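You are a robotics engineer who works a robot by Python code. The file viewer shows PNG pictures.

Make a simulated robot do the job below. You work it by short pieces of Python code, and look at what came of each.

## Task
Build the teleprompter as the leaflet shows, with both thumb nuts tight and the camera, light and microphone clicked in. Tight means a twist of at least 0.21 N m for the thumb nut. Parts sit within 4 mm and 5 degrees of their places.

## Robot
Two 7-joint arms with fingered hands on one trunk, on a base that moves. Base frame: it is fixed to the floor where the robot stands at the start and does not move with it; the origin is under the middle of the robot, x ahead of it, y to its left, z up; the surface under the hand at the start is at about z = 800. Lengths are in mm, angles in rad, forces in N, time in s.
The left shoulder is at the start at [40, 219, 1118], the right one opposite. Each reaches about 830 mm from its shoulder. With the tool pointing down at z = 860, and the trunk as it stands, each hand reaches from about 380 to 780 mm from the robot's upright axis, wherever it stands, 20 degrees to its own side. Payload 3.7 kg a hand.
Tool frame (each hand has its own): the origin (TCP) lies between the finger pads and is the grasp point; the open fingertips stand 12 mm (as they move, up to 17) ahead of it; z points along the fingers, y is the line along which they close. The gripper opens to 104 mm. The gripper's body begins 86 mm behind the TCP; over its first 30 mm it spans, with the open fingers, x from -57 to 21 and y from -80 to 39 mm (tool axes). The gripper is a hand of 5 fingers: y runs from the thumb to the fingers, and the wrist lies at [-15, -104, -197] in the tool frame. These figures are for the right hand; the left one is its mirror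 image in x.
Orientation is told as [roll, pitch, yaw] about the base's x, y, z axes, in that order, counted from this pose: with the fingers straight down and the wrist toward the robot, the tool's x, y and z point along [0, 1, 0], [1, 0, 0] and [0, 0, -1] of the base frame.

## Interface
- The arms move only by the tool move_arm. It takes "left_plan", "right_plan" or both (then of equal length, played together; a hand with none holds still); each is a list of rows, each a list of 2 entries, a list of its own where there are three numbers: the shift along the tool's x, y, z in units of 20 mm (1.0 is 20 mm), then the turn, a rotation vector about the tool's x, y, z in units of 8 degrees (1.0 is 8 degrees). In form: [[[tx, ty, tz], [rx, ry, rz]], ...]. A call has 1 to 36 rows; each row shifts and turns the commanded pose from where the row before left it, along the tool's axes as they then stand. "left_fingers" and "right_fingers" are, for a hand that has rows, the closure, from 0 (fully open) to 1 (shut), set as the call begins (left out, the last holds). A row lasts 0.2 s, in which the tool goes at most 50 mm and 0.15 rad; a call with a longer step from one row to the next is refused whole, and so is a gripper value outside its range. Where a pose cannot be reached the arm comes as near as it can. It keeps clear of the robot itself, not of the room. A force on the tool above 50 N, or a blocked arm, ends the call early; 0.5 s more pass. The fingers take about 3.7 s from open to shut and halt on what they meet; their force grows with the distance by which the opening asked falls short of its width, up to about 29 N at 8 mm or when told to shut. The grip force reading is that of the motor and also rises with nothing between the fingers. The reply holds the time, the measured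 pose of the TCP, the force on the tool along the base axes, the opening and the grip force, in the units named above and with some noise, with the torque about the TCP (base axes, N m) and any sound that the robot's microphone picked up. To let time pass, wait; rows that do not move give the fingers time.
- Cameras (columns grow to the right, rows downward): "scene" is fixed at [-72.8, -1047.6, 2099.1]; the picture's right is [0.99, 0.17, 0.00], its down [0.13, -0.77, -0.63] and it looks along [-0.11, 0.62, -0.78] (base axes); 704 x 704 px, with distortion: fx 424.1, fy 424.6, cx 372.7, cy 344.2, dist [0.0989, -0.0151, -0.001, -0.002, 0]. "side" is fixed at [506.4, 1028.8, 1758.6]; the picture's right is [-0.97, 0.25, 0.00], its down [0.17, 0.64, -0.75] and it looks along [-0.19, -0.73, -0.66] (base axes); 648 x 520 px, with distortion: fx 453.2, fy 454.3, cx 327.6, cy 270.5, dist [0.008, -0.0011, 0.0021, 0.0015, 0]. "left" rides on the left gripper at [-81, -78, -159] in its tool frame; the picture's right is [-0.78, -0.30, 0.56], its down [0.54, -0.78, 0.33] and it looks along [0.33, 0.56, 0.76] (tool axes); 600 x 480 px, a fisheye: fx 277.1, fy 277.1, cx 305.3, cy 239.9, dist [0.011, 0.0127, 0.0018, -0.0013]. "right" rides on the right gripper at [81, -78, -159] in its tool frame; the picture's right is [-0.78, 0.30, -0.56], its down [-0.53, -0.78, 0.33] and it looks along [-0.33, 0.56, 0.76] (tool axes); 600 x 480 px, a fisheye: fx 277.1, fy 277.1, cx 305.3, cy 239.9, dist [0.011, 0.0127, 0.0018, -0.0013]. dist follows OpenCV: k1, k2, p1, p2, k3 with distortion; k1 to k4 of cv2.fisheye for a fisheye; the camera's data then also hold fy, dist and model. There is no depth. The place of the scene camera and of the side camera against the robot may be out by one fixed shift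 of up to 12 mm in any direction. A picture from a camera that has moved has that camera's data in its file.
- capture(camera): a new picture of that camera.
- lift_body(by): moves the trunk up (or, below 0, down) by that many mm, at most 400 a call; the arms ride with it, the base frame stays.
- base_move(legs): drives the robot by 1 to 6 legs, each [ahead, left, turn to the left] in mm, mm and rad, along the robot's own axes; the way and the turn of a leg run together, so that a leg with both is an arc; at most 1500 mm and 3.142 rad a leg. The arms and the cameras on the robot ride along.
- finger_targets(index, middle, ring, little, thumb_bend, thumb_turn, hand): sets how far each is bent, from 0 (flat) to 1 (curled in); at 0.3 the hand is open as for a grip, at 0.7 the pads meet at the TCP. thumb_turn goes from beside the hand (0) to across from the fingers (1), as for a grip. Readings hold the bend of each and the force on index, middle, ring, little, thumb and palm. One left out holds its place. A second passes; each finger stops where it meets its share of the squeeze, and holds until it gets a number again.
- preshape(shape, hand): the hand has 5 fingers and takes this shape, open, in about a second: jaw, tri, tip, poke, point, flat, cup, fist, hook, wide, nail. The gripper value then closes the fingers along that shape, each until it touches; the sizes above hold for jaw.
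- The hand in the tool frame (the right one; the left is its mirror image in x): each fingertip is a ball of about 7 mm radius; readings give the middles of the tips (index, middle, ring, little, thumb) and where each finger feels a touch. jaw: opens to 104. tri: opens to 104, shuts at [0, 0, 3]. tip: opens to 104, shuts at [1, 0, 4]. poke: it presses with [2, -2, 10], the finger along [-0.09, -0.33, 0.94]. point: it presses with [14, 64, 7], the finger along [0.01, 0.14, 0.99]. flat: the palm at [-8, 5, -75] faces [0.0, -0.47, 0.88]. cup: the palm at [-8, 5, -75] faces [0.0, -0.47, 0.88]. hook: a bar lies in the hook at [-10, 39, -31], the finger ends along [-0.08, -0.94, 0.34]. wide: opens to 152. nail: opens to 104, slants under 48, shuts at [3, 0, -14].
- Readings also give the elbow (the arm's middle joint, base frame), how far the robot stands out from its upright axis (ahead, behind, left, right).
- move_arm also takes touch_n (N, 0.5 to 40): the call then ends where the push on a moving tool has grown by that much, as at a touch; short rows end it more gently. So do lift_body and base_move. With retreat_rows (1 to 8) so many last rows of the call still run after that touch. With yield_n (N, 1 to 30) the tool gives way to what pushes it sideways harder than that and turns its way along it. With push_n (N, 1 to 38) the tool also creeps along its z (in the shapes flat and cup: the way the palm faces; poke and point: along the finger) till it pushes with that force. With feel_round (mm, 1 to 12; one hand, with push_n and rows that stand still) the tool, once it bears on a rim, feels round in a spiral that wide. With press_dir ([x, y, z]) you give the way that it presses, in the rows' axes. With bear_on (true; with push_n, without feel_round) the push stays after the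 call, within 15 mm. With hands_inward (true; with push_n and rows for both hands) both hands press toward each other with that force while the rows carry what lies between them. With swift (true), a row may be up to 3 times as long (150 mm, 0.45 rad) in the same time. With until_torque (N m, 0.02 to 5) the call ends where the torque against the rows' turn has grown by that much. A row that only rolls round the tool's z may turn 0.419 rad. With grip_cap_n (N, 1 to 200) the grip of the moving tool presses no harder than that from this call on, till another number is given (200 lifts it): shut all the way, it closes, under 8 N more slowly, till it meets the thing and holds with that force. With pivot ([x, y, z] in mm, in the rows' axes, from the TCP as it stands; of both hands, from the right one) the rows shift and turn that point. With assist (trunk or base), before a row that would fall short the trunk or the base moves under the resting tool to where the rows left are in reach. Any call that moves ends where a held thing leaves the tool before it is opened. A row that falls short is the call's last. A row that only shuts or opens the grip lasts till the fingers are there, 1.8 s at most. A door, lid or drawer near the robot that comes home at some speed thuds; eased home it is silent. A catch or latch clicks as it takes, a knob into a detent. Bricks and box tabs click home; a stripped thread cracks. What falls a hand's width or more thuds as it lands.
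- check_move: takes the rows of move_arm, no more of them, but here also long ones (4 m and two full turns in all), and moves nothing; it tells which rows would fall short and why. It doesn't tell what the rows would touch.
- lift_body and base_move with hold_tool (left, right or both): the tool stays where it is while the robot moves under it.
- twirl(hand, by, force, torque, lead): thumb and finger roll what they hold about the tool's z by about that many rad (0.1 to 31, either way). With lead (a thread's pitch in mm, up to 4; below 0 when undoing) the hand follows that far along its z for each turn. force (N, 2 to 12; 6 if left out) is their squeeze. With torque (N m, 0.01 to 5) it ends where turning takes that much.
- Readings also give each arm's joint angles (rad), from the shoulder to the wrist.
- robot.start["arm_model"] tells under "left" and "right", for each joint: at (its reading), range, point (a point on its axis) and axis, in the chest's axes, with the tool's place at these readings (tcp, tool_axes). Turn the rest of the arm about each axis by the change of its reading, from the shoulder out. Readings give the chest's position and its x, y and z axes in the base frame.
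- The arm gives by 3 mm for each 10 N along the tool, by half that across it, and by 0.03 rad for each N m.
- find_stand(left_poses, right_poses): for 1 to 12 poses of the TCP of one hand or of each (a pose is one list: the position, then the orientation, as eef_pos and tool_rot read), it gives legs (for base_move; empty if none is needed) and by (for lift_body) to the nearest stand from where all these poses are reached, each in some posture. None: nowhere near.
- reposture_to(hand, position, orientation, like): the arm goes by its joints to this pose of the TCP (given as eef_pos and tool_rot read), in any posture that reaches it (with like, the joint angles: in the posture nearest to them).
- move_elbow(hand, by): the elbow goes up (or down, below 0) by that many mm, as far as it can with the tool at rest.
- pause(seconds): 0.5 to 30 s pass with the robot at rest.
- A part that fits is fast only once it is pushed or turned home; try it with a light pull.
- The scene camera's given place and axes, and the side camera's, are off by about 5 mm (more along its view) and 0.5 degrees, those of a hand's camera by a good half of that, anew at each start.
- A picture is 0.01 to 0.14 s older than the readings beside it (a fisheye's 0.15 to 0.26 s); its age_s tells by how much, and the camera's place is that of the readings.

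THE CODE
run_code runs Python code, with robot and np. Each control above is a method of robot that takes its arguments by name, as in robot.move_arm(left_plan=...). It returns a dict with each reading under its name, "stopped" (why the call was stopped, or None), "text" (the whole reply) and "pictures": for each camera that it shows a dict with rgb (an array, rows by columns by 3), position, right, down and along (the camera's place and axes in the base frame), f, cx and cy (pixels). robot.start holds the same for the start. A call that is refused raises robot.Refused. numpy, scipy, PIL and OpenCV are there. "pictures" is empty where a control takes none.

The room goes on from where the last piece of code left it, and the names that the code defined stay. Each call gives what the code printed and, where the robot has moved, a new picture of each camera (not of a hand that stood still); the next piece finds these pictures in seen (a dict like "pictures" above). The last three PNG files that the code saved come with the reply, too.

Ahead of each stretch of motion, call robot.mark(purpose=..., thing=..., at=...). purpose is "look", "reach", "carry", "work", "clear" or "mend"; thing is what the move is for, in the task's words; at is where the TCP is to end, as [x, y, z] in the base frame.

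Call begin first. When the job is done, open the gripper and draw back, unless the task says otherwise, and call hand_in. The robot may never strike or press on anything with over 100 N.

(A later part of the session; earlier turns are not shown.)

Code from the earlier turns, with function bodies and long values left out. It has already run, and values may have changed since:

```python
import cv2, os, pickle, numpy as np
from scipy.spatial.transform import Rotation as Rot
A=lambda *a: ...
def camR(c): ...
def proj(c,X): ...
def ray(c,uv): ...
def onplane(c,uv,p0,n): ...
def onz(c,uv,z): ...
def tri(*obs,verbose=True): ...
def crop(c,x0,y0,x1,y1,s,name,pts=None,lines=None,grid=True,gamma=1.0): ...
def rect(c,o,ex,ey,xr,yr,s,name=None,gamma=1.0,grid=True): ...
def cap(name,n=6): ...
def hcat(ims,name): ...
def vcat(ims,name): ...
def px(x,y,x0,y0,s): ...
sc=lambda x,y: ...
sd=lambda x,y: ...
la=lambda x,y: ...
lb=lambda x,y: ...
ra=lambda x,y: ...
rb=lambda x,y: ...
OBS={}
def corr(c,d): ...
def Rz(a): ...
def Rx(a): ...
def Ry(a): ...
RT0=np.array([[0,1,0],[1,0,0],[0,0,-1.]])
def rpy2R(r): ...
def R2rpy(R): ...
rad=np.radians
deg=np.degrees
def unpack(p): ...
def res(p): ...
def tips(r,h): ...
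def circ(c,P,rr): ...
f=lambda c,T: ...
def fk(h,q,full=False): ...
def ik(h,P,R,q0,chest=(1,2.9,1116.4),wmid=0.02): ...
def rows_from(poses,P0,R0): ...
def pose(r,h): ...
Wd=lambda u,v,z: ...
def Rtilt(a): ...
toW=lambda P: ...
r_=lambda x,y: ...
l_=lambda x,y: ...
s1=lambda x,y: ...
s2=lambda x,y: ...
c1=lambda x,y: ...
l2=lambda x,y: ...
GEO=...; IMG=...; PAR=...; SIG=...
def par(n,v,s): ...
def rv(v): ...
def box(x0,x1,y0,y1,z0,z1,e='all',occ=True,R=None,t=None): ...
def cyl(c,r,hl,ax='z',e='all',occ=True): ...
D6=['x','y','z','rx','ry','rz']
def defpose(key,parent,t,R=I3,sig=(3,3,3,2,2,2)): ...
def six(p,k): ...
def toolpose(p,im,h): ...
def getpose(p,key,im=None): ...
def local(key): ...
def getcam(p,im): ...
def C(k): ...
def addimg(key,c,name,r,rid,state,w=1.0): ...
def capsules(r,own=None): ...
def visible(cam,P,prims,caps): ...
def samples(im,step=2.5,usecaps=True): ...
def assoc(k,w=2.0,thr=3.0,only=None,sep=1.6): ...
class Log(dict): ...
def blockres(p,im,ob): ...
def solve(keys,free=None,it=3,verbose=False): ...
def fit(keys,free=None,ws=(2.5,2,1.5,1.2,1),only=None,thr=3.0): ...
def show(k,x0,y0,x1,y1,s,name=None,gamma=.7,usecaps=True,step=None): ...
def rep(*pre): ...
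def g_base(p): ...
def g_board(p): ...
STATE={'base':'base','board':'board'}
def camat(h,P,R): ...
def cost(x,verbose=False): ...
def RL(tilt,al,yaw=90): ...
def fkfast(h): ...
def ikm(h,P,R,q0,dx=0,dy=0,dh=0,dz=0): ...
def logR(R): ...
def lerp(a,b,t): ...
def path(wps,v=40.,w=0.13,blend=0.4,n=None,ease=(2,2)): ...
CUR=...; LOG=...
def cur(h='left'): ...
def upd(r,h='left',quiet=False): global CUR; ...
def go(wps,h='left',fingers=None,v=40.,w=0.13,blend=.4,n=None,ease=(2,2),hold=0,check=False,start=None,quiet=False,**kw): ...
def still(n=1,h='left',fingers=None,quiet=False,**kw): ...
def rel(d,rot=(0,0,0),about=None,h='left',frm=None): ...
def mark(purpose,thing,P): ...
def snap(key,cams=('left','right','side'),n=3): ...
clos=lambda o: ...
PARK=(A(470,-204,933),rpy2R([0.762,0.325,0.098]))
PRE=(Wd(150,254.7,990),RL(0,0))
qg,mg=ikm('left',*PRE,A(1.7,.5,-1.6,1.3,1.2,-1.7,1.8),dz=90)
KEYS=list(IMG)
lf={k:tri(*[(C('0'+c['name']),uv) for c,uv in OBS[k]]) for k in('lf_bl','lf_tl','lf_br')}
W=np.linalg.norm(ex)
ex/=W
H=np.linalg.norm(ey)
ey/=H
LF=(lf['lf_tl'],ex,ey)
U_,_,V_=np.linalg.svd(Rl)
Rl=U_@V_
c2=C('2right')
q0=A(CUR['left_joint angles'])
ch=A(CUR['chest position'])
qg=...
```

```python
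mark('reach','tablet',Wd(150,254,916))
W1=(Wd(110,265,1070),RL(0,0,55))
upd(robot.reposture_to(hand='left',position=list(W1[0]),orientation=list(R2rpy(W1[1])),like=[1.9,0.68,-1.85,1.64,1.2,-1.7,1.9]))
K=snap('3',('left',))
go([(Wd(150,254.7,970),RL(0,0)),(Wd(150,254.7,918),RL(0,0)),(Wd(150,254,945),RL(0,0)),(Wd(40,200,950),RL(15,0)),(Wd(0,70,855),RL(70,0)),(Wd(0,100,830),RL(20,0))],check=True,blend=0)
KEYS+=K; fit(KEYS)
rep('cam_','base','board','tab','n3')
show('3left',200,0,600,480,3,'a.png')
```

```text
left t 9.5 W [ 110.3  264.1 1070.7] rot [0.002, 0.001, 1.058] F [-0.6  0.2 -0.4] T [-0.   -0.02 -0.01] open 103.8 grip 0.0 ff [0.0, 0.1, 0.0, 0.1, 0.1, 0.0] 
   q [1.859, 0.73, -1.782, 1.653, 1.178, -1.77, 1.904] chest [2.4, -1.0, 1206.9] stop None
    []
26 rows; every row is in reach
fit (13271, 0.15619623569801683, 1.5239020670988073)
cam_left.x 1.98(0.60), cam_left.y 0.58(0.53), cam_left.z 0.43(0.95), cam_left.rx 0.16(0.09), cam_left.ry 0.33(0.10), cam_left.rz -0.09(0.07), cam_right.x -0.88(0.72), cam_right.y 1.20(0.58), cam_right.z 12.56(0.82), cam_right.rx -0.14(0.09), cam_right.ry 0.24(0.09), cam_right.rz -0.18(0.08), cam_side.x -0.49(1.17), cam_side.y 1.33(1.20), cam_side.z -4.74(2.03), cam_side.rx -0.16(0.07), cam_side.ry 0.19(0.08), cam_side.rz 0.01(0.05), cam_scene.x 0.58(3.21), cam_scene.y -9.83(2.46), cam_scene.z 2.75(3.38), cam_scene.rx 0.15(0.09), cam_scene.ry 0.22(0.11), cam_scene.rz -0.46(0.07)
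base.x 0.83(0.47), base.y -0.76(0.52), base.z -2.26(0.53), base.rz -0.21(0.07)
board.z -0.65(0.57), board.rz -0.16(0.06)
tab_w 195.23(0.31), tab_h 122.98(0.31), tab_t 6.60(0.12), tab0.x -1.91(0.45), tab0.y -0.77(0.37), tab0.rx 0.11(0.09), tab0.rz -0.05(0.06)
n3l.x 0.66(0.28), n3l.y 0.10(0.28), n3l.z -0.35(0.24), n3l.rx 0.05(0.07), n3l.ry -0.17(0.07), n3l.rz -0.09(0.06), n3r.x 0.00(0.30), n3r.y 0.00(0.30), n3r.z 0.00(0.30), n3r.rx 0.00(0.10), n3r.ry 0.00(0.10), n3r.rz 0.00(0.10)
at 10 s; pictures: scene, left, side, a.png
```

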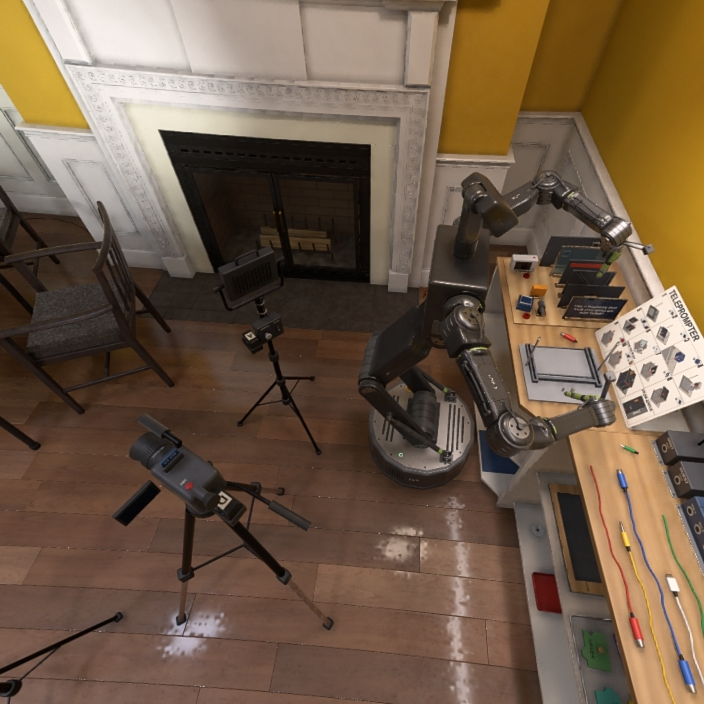

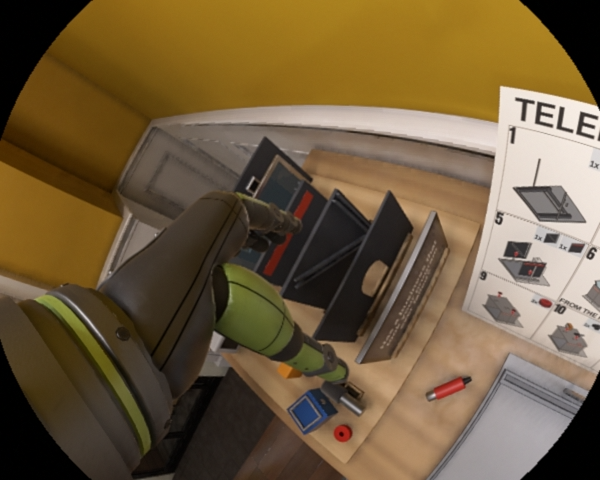

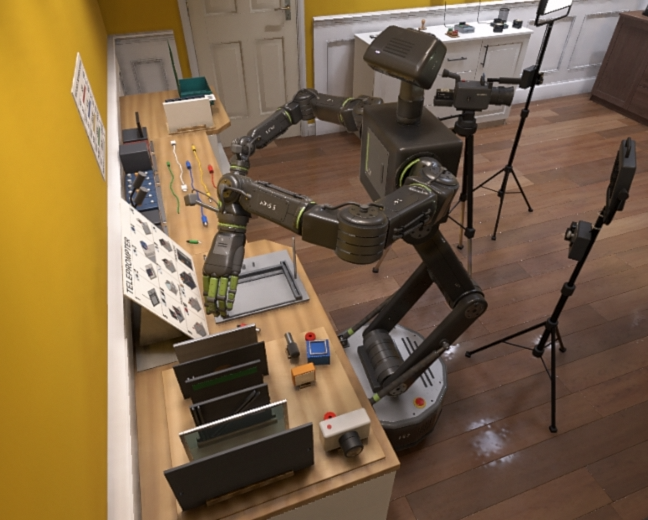

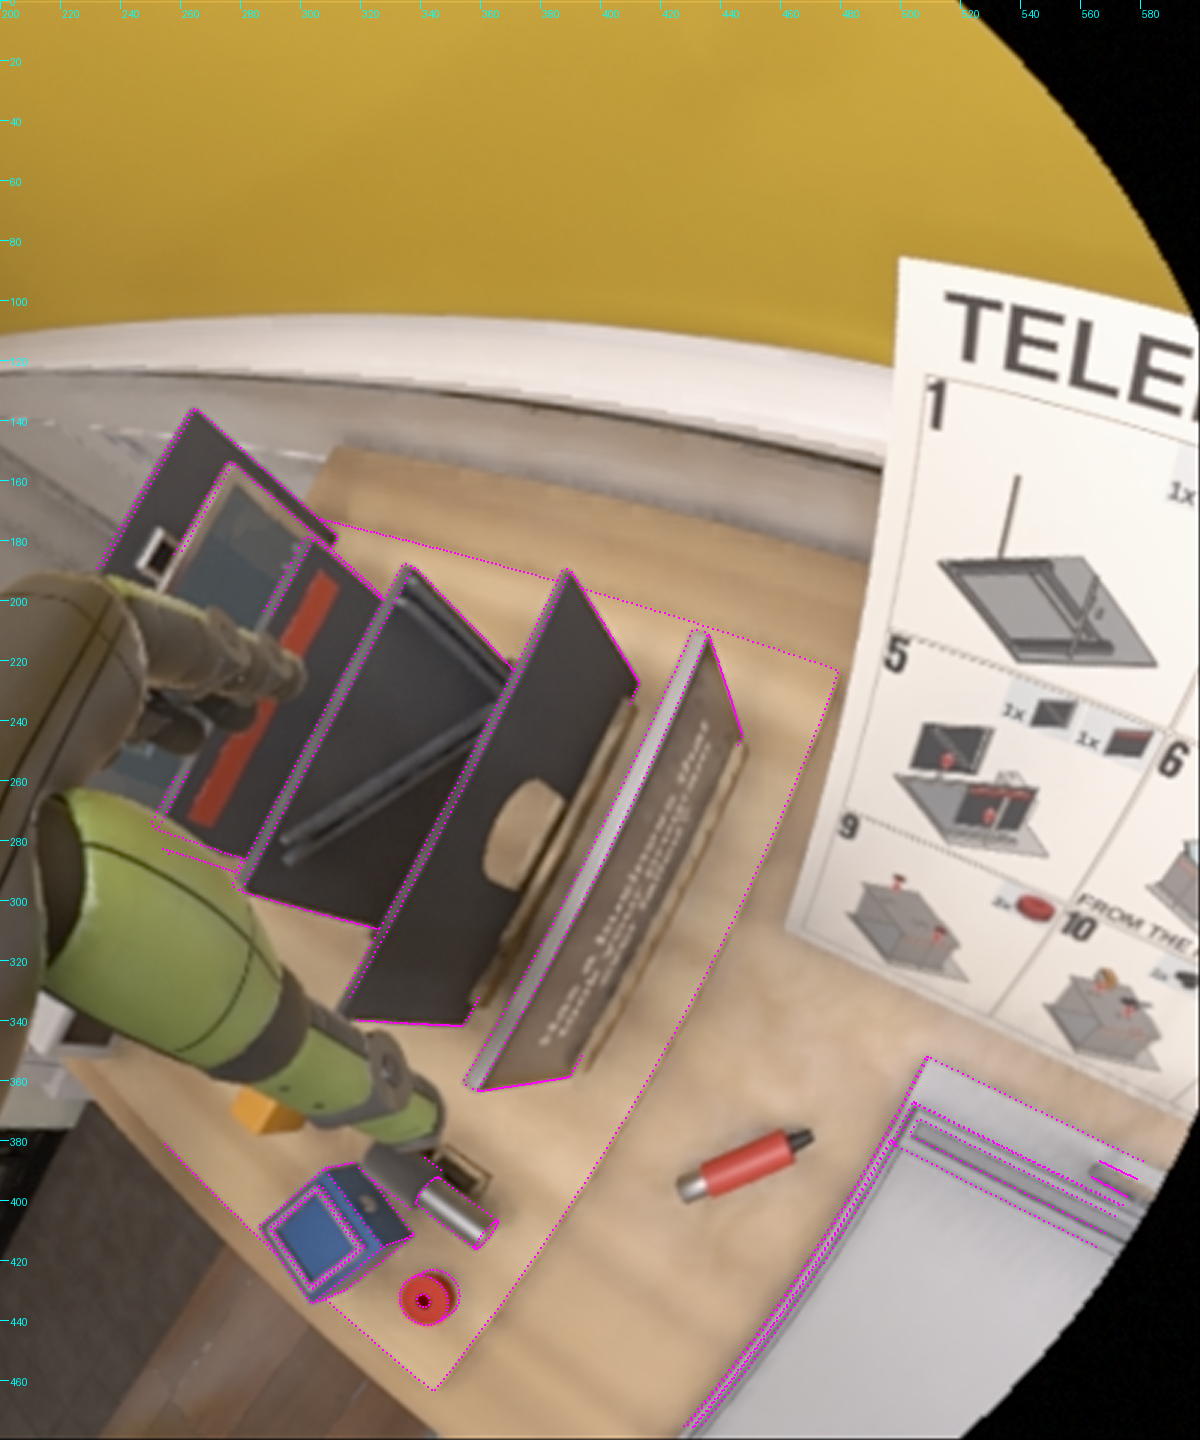

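```python
def objW(ob,p=(0,0,0),im=None):
    R,t=getpose(PAR,STATE[ob],im or nowim()); return R@A(p)+t
def nowim():
    if 'nZl.x' not in PAR:
        for h in'lr':
            for d in D6: par('nZ'+h+'.'+d,0,0)
    return dict(tool={h:cur(h) for h in('left','right')},rid={'left':'Z','right':'Z'})
def objR(ob,im=None): return getpose(PAR,STATE[ob],im or nowim())[0]
G=objW('tab',(2,0,PAR['tab_h']-11)); RG=objR('tab')@Rz(np.pi/2)@RT0; print(toW(G))
mark('reach','tablet',G)
go([(G+[0,0,60],RG),(G+[0,0,30],RG)],fingers=clos(36),v=18,w=.09,n=12)
print(CUR['left_fingertips'],CUR['left_bend'])
K=snap('4',('left',)); KEYS+=K; fit(KEYS); rep('cam_l','tab')
G=objW('tab',(2,0,PAR['tab_h']-11)); print(toW(G))
```

```text
[150.806 252.586 918.331]
left t 12.2 W [150.6 254.6 948. ] rot [-0.001, -0.003, 1.665] F [ 0.5  0.6 -0.1] T [-0.04  0.03 -0.01] open 35.9 grip 0.1 ff [0.0, 0.0, 0.0, 0.0, 0.1, 0.1] 
   q [1.571, 0.412, -1.806, 1.073, 1.208, -1.808, 2.307] chest [4.1, -0.0, 1207.5] stop None
    ["left joints allow a turn about the tool's z of: [3.491, -0.524]"]
[[-5.3, 24.9, 4.3], [11.6, 24.3, 2.8], [27.3, 24.5, 0.6], [41.9, 28.8, -11.6], [0.3, -25.5, 2.4]] [0.56, 0.57, 0.56, 0.56, 0.57, 1.0]
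fit (13881, 0.16886898911332393, 1.169943972876803)
cam_left.x 1.54(0.51), cam_left.y -0.50(0.45), cam_left.z -0.85(0.79), cam_left.rx 0.01(0.09), cam_left.ry 0.32(0.09), cam_left.rz -0.10(0.07)
tab_w 195.07(0.27), tab_h 122.81(0.29), tab_t 6.50(0.10), tab0.x -1.96(0.40), tab0.y -0.71(0.30), tab0.rx 0.18(0.08), tab0.rz -0.17(0.05)
[150.572 252.621 918.447]
at 12 s; pictures: scene, left, side
```

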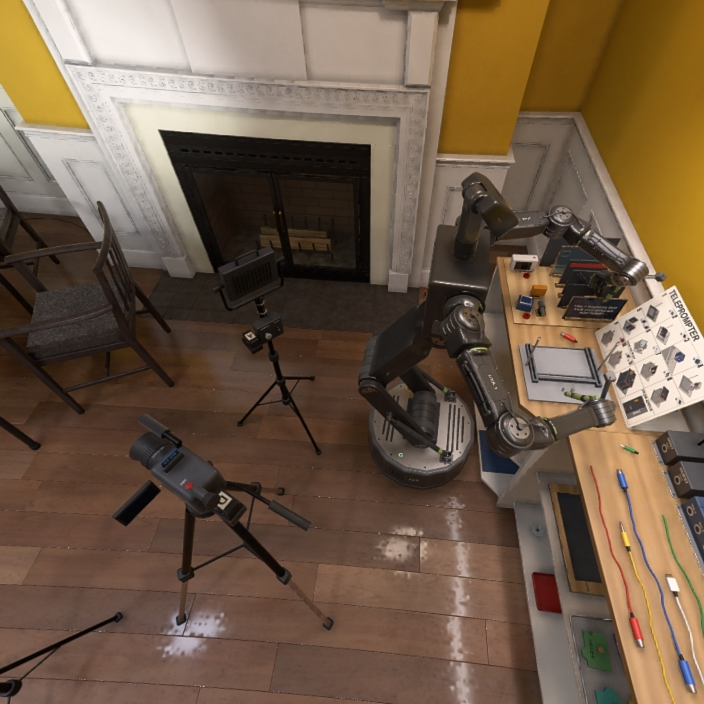

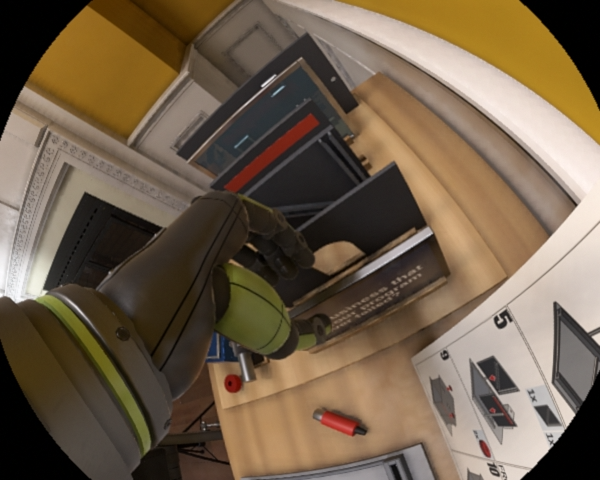

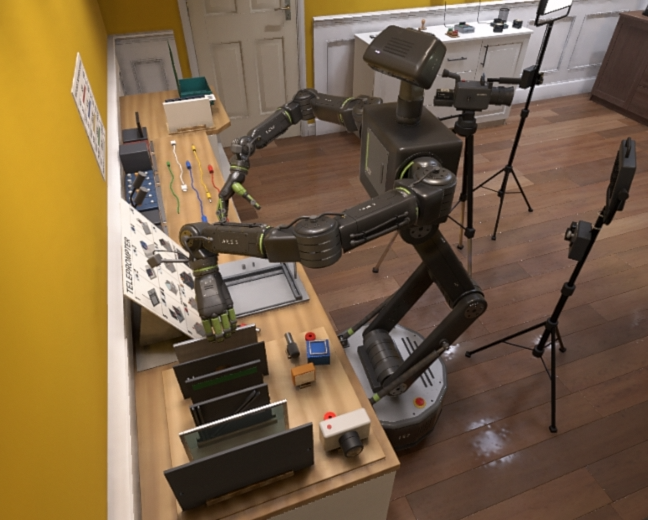

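```python
def resid(keys):
    for k in keys:
        im=IMG[k]; print(k,', '.join('%s %d %.2f'%(ob,len(im['obs'][ob][0]),np.median(np.abs(blockres(PAR,im,ob)))) for ob in im['obs']))
fit(KEYS,ws=(4,3,2,1.5,1.2,1,1))
resid(KEYS); rep('cam_l','f_','cx','cy','n4l','n3l','tab')
show('4left',160,20,540,480,3,'a.png')
```

```text
fit (14056, 0.16700721868798568, 1.707863111006667)
0left base 564 0.13, board 195 0.17, tab 165 0.41, back 160 0.23, green 136 0.17, red 49 0.20, glass 53 0.39, ris 108 0.11, nut1 33 0.23, nut2 28 0.18, li 74 0.16, mic 47 0.13, kam 50 0.32
0right base 972 0.18, board 125 0.13, tab 197 0.15, back 151 0.14, green 110 0.35, red 16 0.13, ris 122 0.12, nut1 58 0.20, li 30 0.25, mic 66 0.14
0side base 374 0.15, board 181 0.12, tab 80 0.25, back 44 0.08, green 68 0.14, red 79 0.10, glass 112 0.13, lid 171 0.10, ris 49 0.13, nut1 25 0.14, nut2 19 0.10, li 39 0.12, mic 19 0.21, kam 130 0.17
0scene base 146 0.20, board 47 0.20, tab 10 0.05, back 5 0.05, green 6 0.15, red 4 0.08, glass 5 0.21, lid 3 0.11, ris 16 0.17, nut1 18 0.25, nut2 7 0.92, li 14 0.25, mic 16 0.28, kam 27 0.25
1left base 541 0.11, board 170 0.17, tab 141 0.34, back 121 0.18, green 127 0.16, red 88 0.18, glass 63 0.40, lid 14 0.18, ris 65 0.16, nut1 28 0.09, nut2 39 0.17, li 48 0.16, mic 35 0.10, kam 53 0.33
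1right base 803 0.20, board 127 0.09, tab 167 0.15, back 118 0.17, green 118 0.14, red 77 0.09, glass 12 0.31, ris 76 0.12, nut1 45 0.19, li 52 0.24, mic 54 0.12
1side base 380 0.17, board 176 0.10, tab 80 0.25, back 44 0.08, green 68 0.14, red 79 0.10, glass 112 0.12, lid 169 0.11, ris 49 0.14, nut1 25 0.14, nut2 19 0.14, li 38 0.12, mic 20 0.22, kam 132 0.18
2right base 1158 0.22, board 103 0.32, tab 16 0.09, back 47 0.12, green 5 0.07, red 1 0.25, glass 105 0.18, lid 98 0.11, ris 39 0.13, nut1 37 0.38, nut2 7 0.39, li 29 0.19, mic 44 0.33, kam 45 0.43
2scene base 223 0.21, board 62 0.18, tab 11 0.06, back 7 0.06, green 6 0.14, red 4 0.09, glass 7 0.24, lid 7 0.11, ris 16 0.18, nut1 18 0.26, nut2 7 0.91, li 23 0.17, mic 17 0.25, kam 33 0.25
3left base 244 0.15, board 214 0.21, tab 193 0.09, back 184 0.20, green 144 0.19, red 46 0.28, glass 45 0.27, lid 32 0.12, ris 89 0.21, nut1 41 0.18, mic 47 0.26
4left base 84 0.24, board 234 0.24, tab 150 0.12, back 76 0.18, red 62 0.69, glass 54 0.08, lid 42 0.30, ris 14 0.40, nut1 50 0.28, mic 40 0.27
cam_left.x 1.52(0.51), cam_left.y -0.33(0.45), cam_left.z -3.54(0.80), cam_left.rx 0.04(0.09), cam_left.ry 0.15(0.09), cam_left.rz -0.07(0.07)
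f_left 0.06(0.09), f_right -0.08(0.09), f_side -0.06(0.13), f_scene -0.01(0.14)
cx_left 0.13(0.37), cx_right 0.02(0.37), cx_side 0.17(0.45), cx_scene 0.12(0.46)
cy_left 0.10(0.34), cy_right -0.23(0.39), cy_side 0.03(0.47), cy_scene -0.21(0.48)
n4l.x 0.07(0.25), n4l.y -0.24(0.25), n4l.z 1.60(0.23), n4l.rx -0.12(0.07), n4l.ry 0.23(0.06), n4l.rz 0.12(0.05)
n3l.x 0.77(0.22), n3l.y 0.43(0.22), n3l.z -1.32(0.21), n3l.rx 0.13(0.06), n3l.ry -0.29(0.06), n3l.rz -0.08(0.05)
tab_w 195.64(0.27), tab_h 123.57(0.29), tab_t 6.62(0.10), tab0.x -2.08(0.40), tab0.y -1.11(0.30), tab0.rx 0.17(0.08), tab0.rz -0.13(0.05)
at 12 s; pictures: a.png
```

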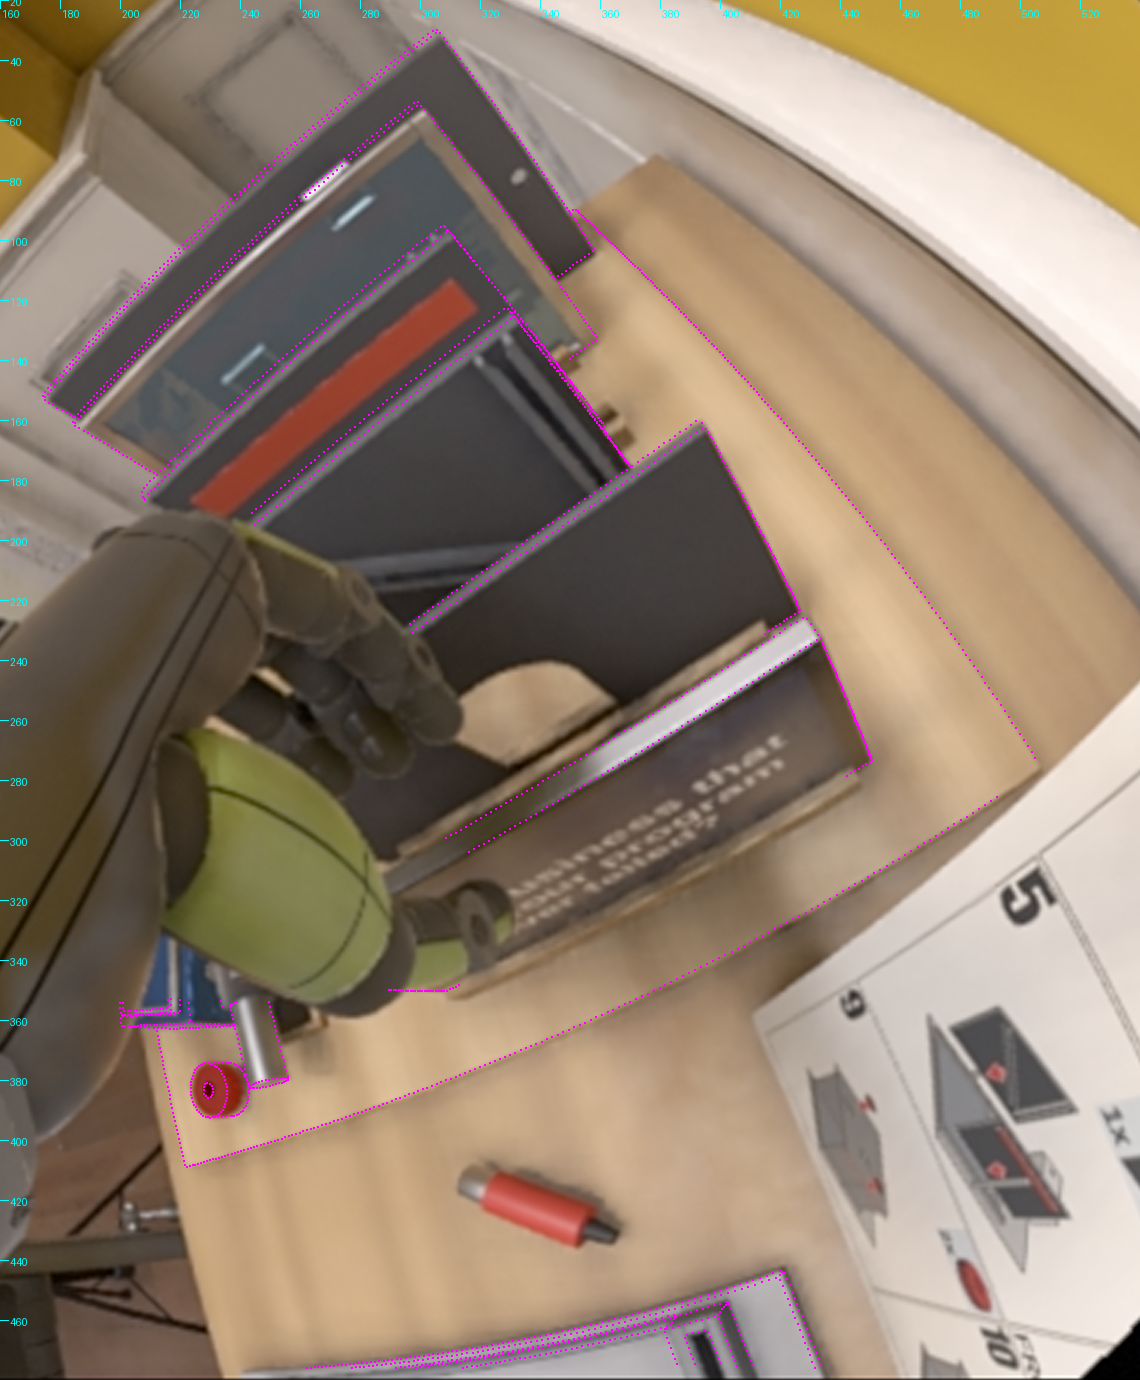

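```python
def loose(rid,s=(1.5,.3)):
    for h in'lr':
        for i,d in enumerate(D6): SIG['n'+rid+h+'.'+d]=s[i//3]
for tag in('4a','4b','4c'):
    K=snap(tag,('left',),2); loose(tag); fit(K,free=lambda k:k.startswith('n'+tag)); rep('n'+tag+'l'); print(toW(toolpose(PAR,IMG[K[0]],'left')[1]),toW(C(K[0])['position']),IMG[K[0]]['position'])
    if tag!='4c': upd(robot.pause(seconds=.5))
loose('4'); fit(['4left'],free=lambda k:k.startswith('n4l')); rep('n4l'); print(toW(toolpose(PAR,IMG['4left'],'left')[1]),toW(C('4left')['position']))
print(A([l['right_eef_pos']+l['right_tool_rot'] for l in LOG]))
```

```text
fit (1000, 0.23978168942331876, 0.01404629777583257)
n4al.x -0.01(0.09), n4al.y -1.11(0.09), n4al.z 3.44(0.12), n4al.rx 0.18(0.03), n4al.ry 0.06(0.04), n4al.rz 0.10(0.02)
[150.515 253.477 951.439] [ 233.784  171.275 1111.473] [ 675.1  204.4 1106.4]
left t 12.7 W [150.6 254.6 948.4] rot [-0.001, -0.003, 1.665] F [-0.7  0.3 -0.2] T [-0.03  0.02  0.01] open 35.9 grip 0.1 ff [0.0, 0.0, 0.0, 0.0, 0.0, 0.0] 
   q [1.573, 0.412, -1.806, 1.073, 1.208, -1.808, 2.307] chest [4.0, -0.0, 1207.5] stop None
    ['left_mean force: [0.42, 0.4, -0.39]', 'right_mean force: [-0.11, 0.14, -0.14]']
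fit (992, 0.2500817597882702, 0.015478853658884052)
n4bl.x -0.17(0.08), n4bl.y 0.01(0.09), n4bl.z -2.14(0.11), n4bl.rx 0.24(0.03), n4bl.ry 0.03(0.03), n4bl.rz 0.02(0.02)
[150.467 254.612 946.261] [ 233.417  172.15  1106.271] [ 675.   204.4 1106.8]
left t 13.2 W [151.3 253.5 948.1] rot [-0.001, -0.003, 1.665] F [ 0.5  0.1 -0.5] T [-0.02  0.02 -0.02] open 35.9 grip 0.1 ff [0.0, 0.0, 0.0, 0.0, 0.0, 0.0] 
   q [1.573, 0.412, -1.805, 1.073, 1.208, -1.808, 2.307] chest [4.0, -0.0, 1207.5] stop None
    ['left_mean force: [-0.15, 0.3, 0.01]', 'right_mean force: [0.03, 0.15, -0.44]']
fit (976, 0.2437365932363752, 0.01634721296869765)
n4cl.x 1.08(0.08), n4cl.y 0.49(0.09), n4cl.z -2.28(0.11), n4cl.rx 0.19(0.03), n4cl.ry -0.02(0.03), n4cl.rz -0.02(0.02)
[152.453 253.895 945.822] [ 233.508  172.201 1106.459] [ 674.   203.9 1107. ]
fit (1002, 0.2368516176218004, 0.05658715327259921)
n4l.x -0.01(0.09), n4l.y -1.10(0.09), n4l.z 3.41(0.12), n4l.rx 0.19(0.03), n4l.ry 0.07(0.04), n4l.rz 0.10(0.02)
[150.515 253.485 951.406] [ 233.802  171.257 1111.417]
[[ 424.8     45.1   1131.9      0.       0.002    0.   ]
 [ 469.1   -206.6    935.1      0.761    0.32     0.096]
 [ 468.7   -206.8    935.5      0.761    0.321    0.097]
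 [ 468.7   -207.1    935.4      0.761    0.321    0.097]
 [ 469.6   -207.6    936.4      0.761    0.321    0.097]
 [ 469.6   -207.5    936.4      0.761    0.321    0.097]]
at 13 s; pictures: scene, side
```

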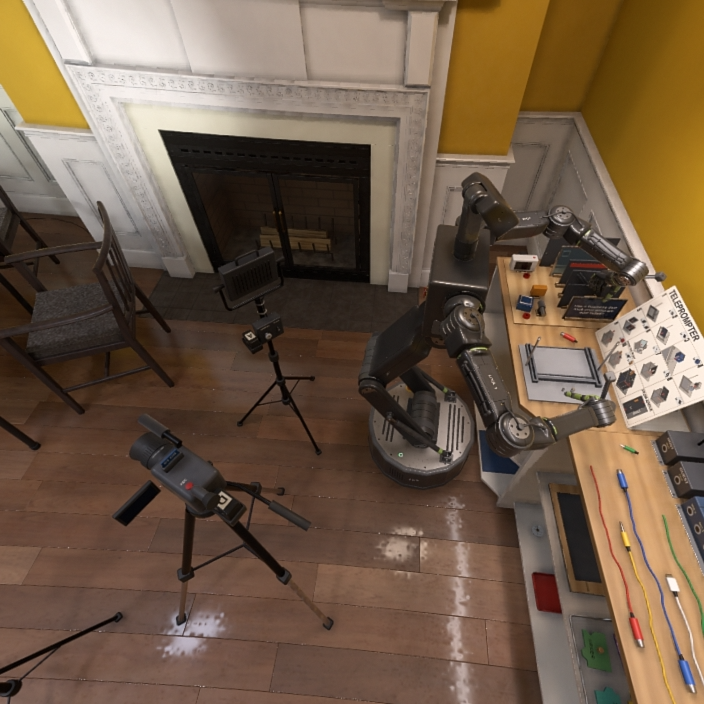

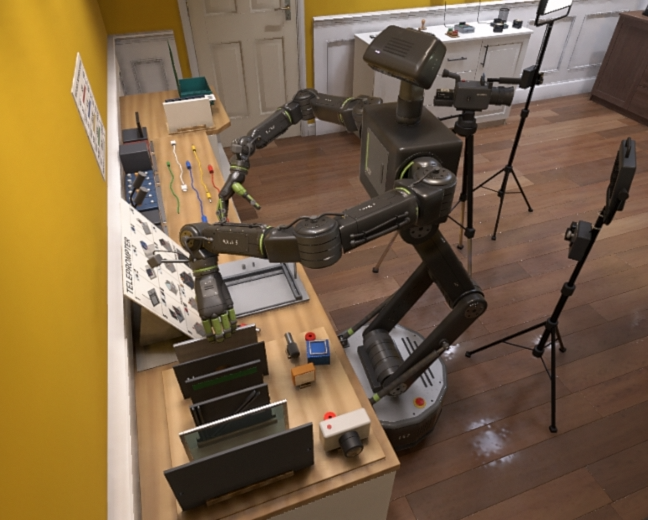

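```python
MR={};MP={}
for h in('left','right'):
    L=[im for im in IMG.values() if im['name']==h]
    ps=A([im['tool'][h][1].T@(im['position']-im['tool'][h][0]) for im in L]); Rs=Rot.from_matrix([im['tool'][h][1].T@im['R'] for im in L])
    print(h,ps.mean(0),ps.std(0),deg((Rs*Rs.mean().inv()).as_rotvec()).std(0)); MR[h]=Rs.mean().as_matrix()
MP={'left':A(-80.9,-78,-158.8),'right':A(80.9,-78,-158.8)}
def norm_img(im):
    h=im['name']
    if h in MP:
        P,R=im['tool'][h]; R=lerp((P,R),(P,im['R']@MR[h].T),.7)[1]; P=(P+im['position']-R@MP[h])/2
        im['tool'][h]=(P,R); im['position']=P+R@MP[h]; im['R']=R@MR[h]
for im in IMG.values(): norm_img(im)
NOISE=(.4,.4,.4,.05,.05,.05)
def snap(key,cams=('left','right','side'),n=3):
    K=[key+c for c in cams]
    for c in cams: norm_img(addimg(key+c,cap(c,n),c,CUR,key,STATE))
    for k in K:
        for h in('left','right'):
            if key+h in K: IMG[k]['tool'][h]=IMG[key+h]['tool'][h]
    return K
for r_ in('0','4b','4c'): loose(r_,(.4,.05))
for r_ in('1','2','3','4'): loose(r_,(4,1))
K=snap('4d',('right','side'))
KEYS=['0left','0right','0side','0scene','1left','1right','3left','4bleft','4cleft']+K
fit(KEYS,ws=(4,3,2,1.5,1.2,1,1))
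resid(KEYS); rep('cam_','f_','n0','n4bl','n4cl','n4dr','tab','base','board','B_')
G=objW('tab',(2,0,PAR['tab_h']-11)); print(toW(G))
```

```text
left [ -80.539  -78.718 -159.036] [0.667 0.245 0.485] [0.097 0.03  0.042]
right [  79.941  -78.616 -159.486] [0.438 0.668 0.323] [0.042 0.108 0.015]
fit (14252, 0.14593192069379296, 0.9229902817249448)
0left base 538 0.11, board 195 0.17, tab 165 0.39, back 158 0.17, green 133 0.17, red 51 0.25, glass 49 0.35, ris 104 0.12, nut1 35 0.27, nut2 34 0.24, li 72 0.14, mic 47 0.14, kam 49 0.29
0right base 892 0.17, board 123 0.15, tab 197 0.15, back 168 0.07, green 109 0.11, red 14 0.06, ris 109 0.16, nut1 58 0.19, li 30 0.27, mic 71 0.17
0side base 381 0.15, board 183 0.11, tab 79 0.21, back 44 0.07, green 68 0.07, red 79 0.04, glass 112 0.14, lid 170 0.09, ris 49 0.13, nut1 24 0.13, nut2 19 0.12, li 39 0.12, mic 19 0.16, kam 132 0.18
0scene base 144 0.15, board 49 0.18, tab 11 0.06, back 5 0.03, green 6 0.19, red 4 0.07, glass 5 0.15, lid 4 0.11, ris 22 0.21, nut1 19 0.22, nut2 7 0.71, li 15 0.35, mic 13 0.27, kam 27 0.27
1left base 548 0.11, board 168 0.15, tab 141 0.30, back 124 0.19, green 127 0.20, red 88 0.21, glass 51 0.20, lid 23 0.14, ris 64 0.15, nut1 28 0.09, nut2 40 0.21, li 50 0.18, mic 36 0.13, kam 48 0.35
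1right base 826 0.20, board 127 0.10, tab 167 0.14, back 126 0.08, green 119 0.10, red 81 0.07, glass 13 0.28, ris 66 0.13, nut1 45 0.19, li 49 0.24, mic 55 0.12
3left base 189 0.16, board 213 0.11, tab 192 0.11, back 186 0.10, green 145 0.15, red 47 0.15, glass 18 0.25, lid 33 0.09, ris 86 0.21, nut1 44 0.17, mic 44 0.21
4bleft base 66 0.27, board 238 0.10, tab 148 0.10, back 126 0.08, green 75 0.19, red 126 0.18, glass 61 0.11, lid 50 0.10, ris 9 0.29, nut1 49 0.13, mic 41 0.27
4cleft base 63 0.30, board 239 0.09, tab 149 0.12, back 125 0.08, green 75 0.19, red 126 0.16, glass 61 0.12, lid 50 0.10, ris 8 0.18, nut1 47 0.18, mic 34 0.29
4dright base 1098 0.21, board 108 0.24, tab 17 0.08, back 49 0.14, green 3 0.11, glass 71 0.26, lid 59 0.09, ris 36 0.19, nut1 32 0.35, nut2 3 0.42, li 28 0.18, mic 40 0.23, kam 48 0.26
4dside base 170 0.19, board 175 0.12, tab 57 0.25, back 44 0.07, green 68 0.07, red 79 0.04, glass 112 0.15, lid 167 0.09, ris 49 0.11, nut1 24 0.13, nut2 19 0.14, li 39 0.23, mic 20 0.17, kam 134 0.19
cam_left.x 2.68(0.55), cam_left.y 0.69(0.49), cam_left.z -0.65(0.89), cam_left.rx 0.08(0.08), cam_left.ry 0.14(0.08), cam_left.rz -0.22(0.06), cam_right.x 0.15(0.75), cam_right.y 1.82(0.61), cam_right.z 12.17(0.93), cam_right.rx -0.16(0.08), cam_right.ry 0.22(0.08), cam_right.rz -0.28(0.07), cam_side.x 1.03(1.18), cam_side.y 1.51(1.17), cam_side.z -5.01(2.05), cam_side.rx -0.13(0.07), cam_side.ry 0.10(0.08), cam_side.rz -0.08(0.05), cam_scene.x 2.20(4.28), cam_scene.y -9.18(3.54), cam_scene.z 0.93(3.82), cam_scene.rx 0.10(0.11), cam_scene.ry 0.16(0.14), cam_scene.rz -0.56(0.10)
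f_left -0.14(0.09), f_right -0.13(0.09), f_side -0.08(0.13), f_scene 0.02(0.15)
n0l.x -0.36(0.37), n0l.y 0.59(0.37), n0l.z 0.33(0.30), n0l.rx -0.00(0.04), n0l.ry 0.02(0.04), n0l.rz 0.02(0.03), n0r.x 0.08(0.32), n0r.y -0.21(0.36), n0r.z -0.13(0.35), n0r.rx -0.01(0.04), n0r.ry -0.02(0.04), n0r.rz 0.00(0.04)
n4bl.x 0.18(0.28), n4bl.y -0.18(0.28), n4bl.z -0.28(0.26), n4bl.rx 0.02(0.04), n4bl.ry 0.01(0.04), n4bl.rz 0.00(0.03)
n4cl.x 0.41(0.28), n4cl.y 0.55(0.28), n4cl.z -0.08(0.26), n4cl.rx 0.01(0.04), n4cl.ry -0.01(0.04), n4cl.rz -0.02(0.03)
n4dr.x -0.04(0.32), n4dr.y 0.06(0.37), n4dr.z 0.19(0.34), n4dr.rx 0.01(0.04), n4dr.ry 0.01(0.04), n4dr.rz 0.01(0.04)
tab_w 194.95(0.28), tab_h 123.00(0.29), tab_t 6.65(0.09), tab0.x -1.42(0.43), tab0.y -1.24(0.33), tab0.rx 0.02(0.07), tab0.rz -0.05(0.04)
base.x 1.34(0.44), base.y -1.22(0.53), base.z -1.64(0.70), base.rz -0.10(0.07)
board.z -0.39(0.72), board.rz -0.05(0.06)
B_U 139.09(0.18), B_v0 -148.24(0.28), B_v1 97.87(0.27), B_t 6.59(0.73), B_ri 98.45(0.13), B_si 104.98(0.15), B_so 113.27(0.17), B_ro 118.48(0.16), B_rh 14.65(0.17), B_r0 -77.54(0.19), B_r1 95.52(0.20), B_s0 -72.84(0.44), B_s1 91.23(0.22), B_f0 93.98(0.30), B_lh 2.48(0.64), B_l1 -34.00(0.49), B_lw 2.79(0.46), B_b1 -54.91(0.17), B_b0 -65.06(0.17), B_bh 14.72(0.18), B_pv -102.04(0.21), B_pB 14.91(0.15), B_pS -17.09(0.20), B_rB 5.59(0.11), B_rS 3.83(0.14), B_ph 13.01(0.34), B_ru 127.20(0.16), B_rr 3.85(0.05), B_rt 161.20(0.27), B_rr2 3.92(0.06)
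[150.792 252.58  918.612]
at 13 s; pictures: none, as the robot has not moved
```

```python
# keep the mount correction consistent with the refined nominal mount
for h,new in(('left',A(-80.5,-78.45,-159.2)),('right',A(80.5,-78.45,-159.2))):
    dm=new-MP[h]
    for im in IMG.values():
        if im['name']==h:
            P,R=im['tool'][h]; P=P-R@dm/2; im['tool'][h]=(P,R); im['position']=P+R@new
    MP[h]=new
def best(k,h='left'):
    R,P=toolpose(PAR,IMG[k],h); return P,R
G=objW('tab',(2,0.5,PAR['tab_h']-11)); RG=objR('tab')@Rz(np.pi/2)@RT0
mark('reach','tablet',G)
go([(G,RG)],start=best('4cleft'),v=12,fingers=clos(24))
still(1,fingers=1.0)
print(CUR['left_fingertips'],CUR['left_bend'])
```

```text
left t 14.6 W [150.8 252.5 918. ] rot [-0.001, -0.003, 1.665] F [0.6 0.6 0.4] T [-0.01  0.01  0.  ] open 23.4 grip 0.0 ff [0.0, 0.1, 0.0, 0.0, 0.0, 0.0] 
   q [1.515, 0.396, -1.808, 1.047, 1.183, -1.768, 2.325] chest [4.0, -0.1, 1207.5] stop None
    ["left joints allow a turn about the tool's z of: [2.094, -0.524]"]
left t 16.1 W [150.6 252.2 918. ] rot [0.001, -0.004, 1.657] F [ 0.2  0.7 -0.4] T [-0.01 -0.01 -0.25] open 1.0 grip 29.3 ff [13.0, 6.7, 4.9, 2.2, 26.7, 0.0] 
   q [1.515, 0.398, -1.808, 1.052, 1.182, -1.766, 2.32] chest [3.9, -0.0, 1207.5] stop None
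    ['left_mean force: [-0.08, 0.02, 0.21]', 'left_touch: [[-4.3, 0.6, 4.0], [9.9, 1.1, 3.3], [28.1, 0.9, 1.5], [42.9, -0.4, -12.5], [-0.7, -7.4, 3.4]]', 'right_mean force: [0.01, 0.18, -0.04]', "left joints allow a turn about the tool's z of: [2.094, -0.524]"]
[[-4.8, 6.4, 4.0], [10.3, 5.5, 3.1], [28.6, 6.2, 1.2], [42.5, 5.1, -11.8], [0.4, -11.6, 3.0]] [0.7, 0.7, 0.7, 0.71, 0.67, 1.0]
at 16 s; pictures: scene, left, side
```

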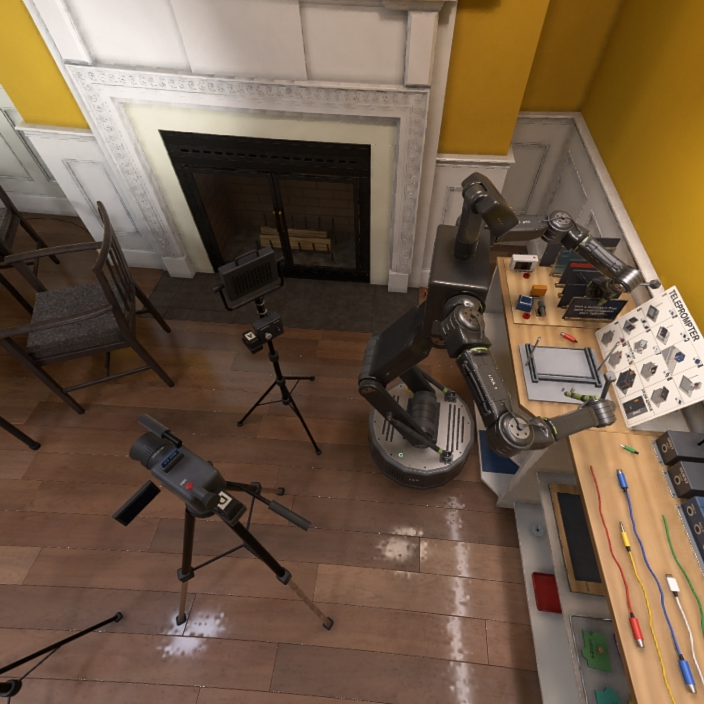

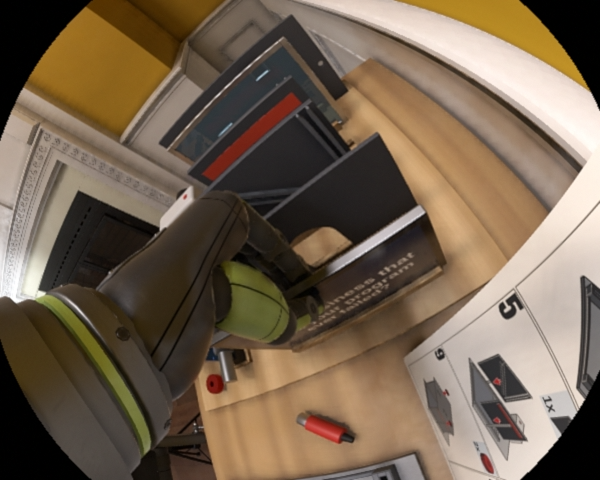

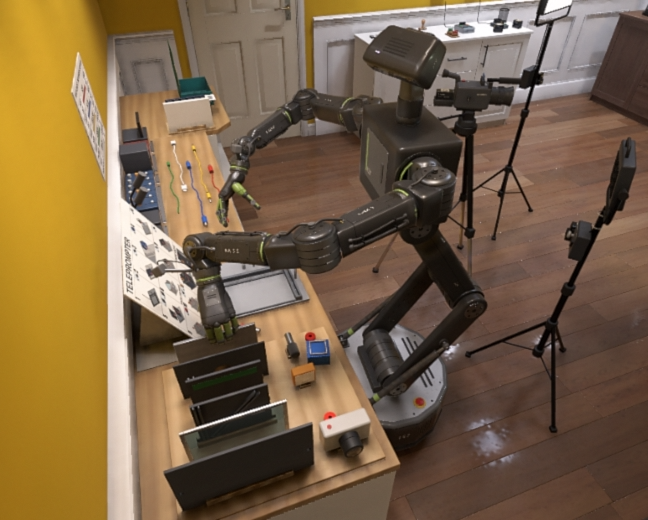

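```python
def grab(ob,key,h='left',sig=(4,4,4,8,8,8)):
    im=nowim(); Ro,to=getpose(PAR,STATE[ob],im); P,R=cur(h)
    defpose(key,h,R.T@(to-P),R.T@Ro,sig); STATE[ob]=key
def tool_for(ob,Ro,pw,po=(0,0,0)):
    """tool pose that brings object point po to pw with object rotation Ro"""
    Rl,tl=local(STATE[ob]); R=Ro@Rl.T; return A(pw)-R@(Rl@A(po)+tl),R
def B(u,v,z):
    R,t=getpose(PAR,STATE['base']); return R@A(u,v,z)+t
def RB(): return getpose(PAR,STATE['base'])[0]
def toB(P):
    R,t=getpose(PAR,STATE['base']); return R.T@(A(P)-t)
grab('tab','tab1')
p0=objW('tab')
wp=[tool_for('tab',RB(),p0+[0,0,70]),tool_for('tab',RB()@Rx(-rad(8)),B(30,190,75)),tool_for('tab',RB()@Rx(-rad(25)),B(0,70,65)),tool_for('tab',RB()@Rx(-rad(38)),B(0,0,45))]
mark('carry','tablet',B(0,70,45))
go(wp,v=25,w=.08,hold=3,blend=.45,ease=(3,2))
print(CUR['left_fingertips'])
K=snap('5')
hcat([show('5left',230,150,530,450,2.5),show('5right',30,120,300,400,2.7)],'a.png')
```

```text
left t 20.3 W [  4.3  65.2 943.9] rot [-0.01, 0.661, 1.668] F [ 0.3 -0.8 -2.8] T [0.09 0.   0.01] open 0.2 grip 28.7 ff [18.0, 6.7, 3.9, 0.0, 26.8, 0.1] 
   q [1.58, 0.578, -1.721, 1.792, 1.541, -1.408, 2.889] chest [4.8, -1.4, 1208.0] stop None
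    ['left_mean force: [0.03, -0.04, -2.93]', 'left_touch: [[-5.9, 3.6, 4.5], [11.1, 0.6, 3.2], [26.4, -1.3, 0.9], -, [-0.5, -5.6, 2.4]]', 'right_mean force: [0.08, -0.02, -0.12]', "left joints allow a turn about the tool's z of: [6.283, -1.047]"]
[[-6.4, 8.0, 3.8], [11.8, 6.4, 3.6], [27.2, 2.3, -0.4], [42.2, 1.7, -12.6], [-0.4, -9.6, 1.7]]
at 20 s; pictures: scene, left, side, a.png
```

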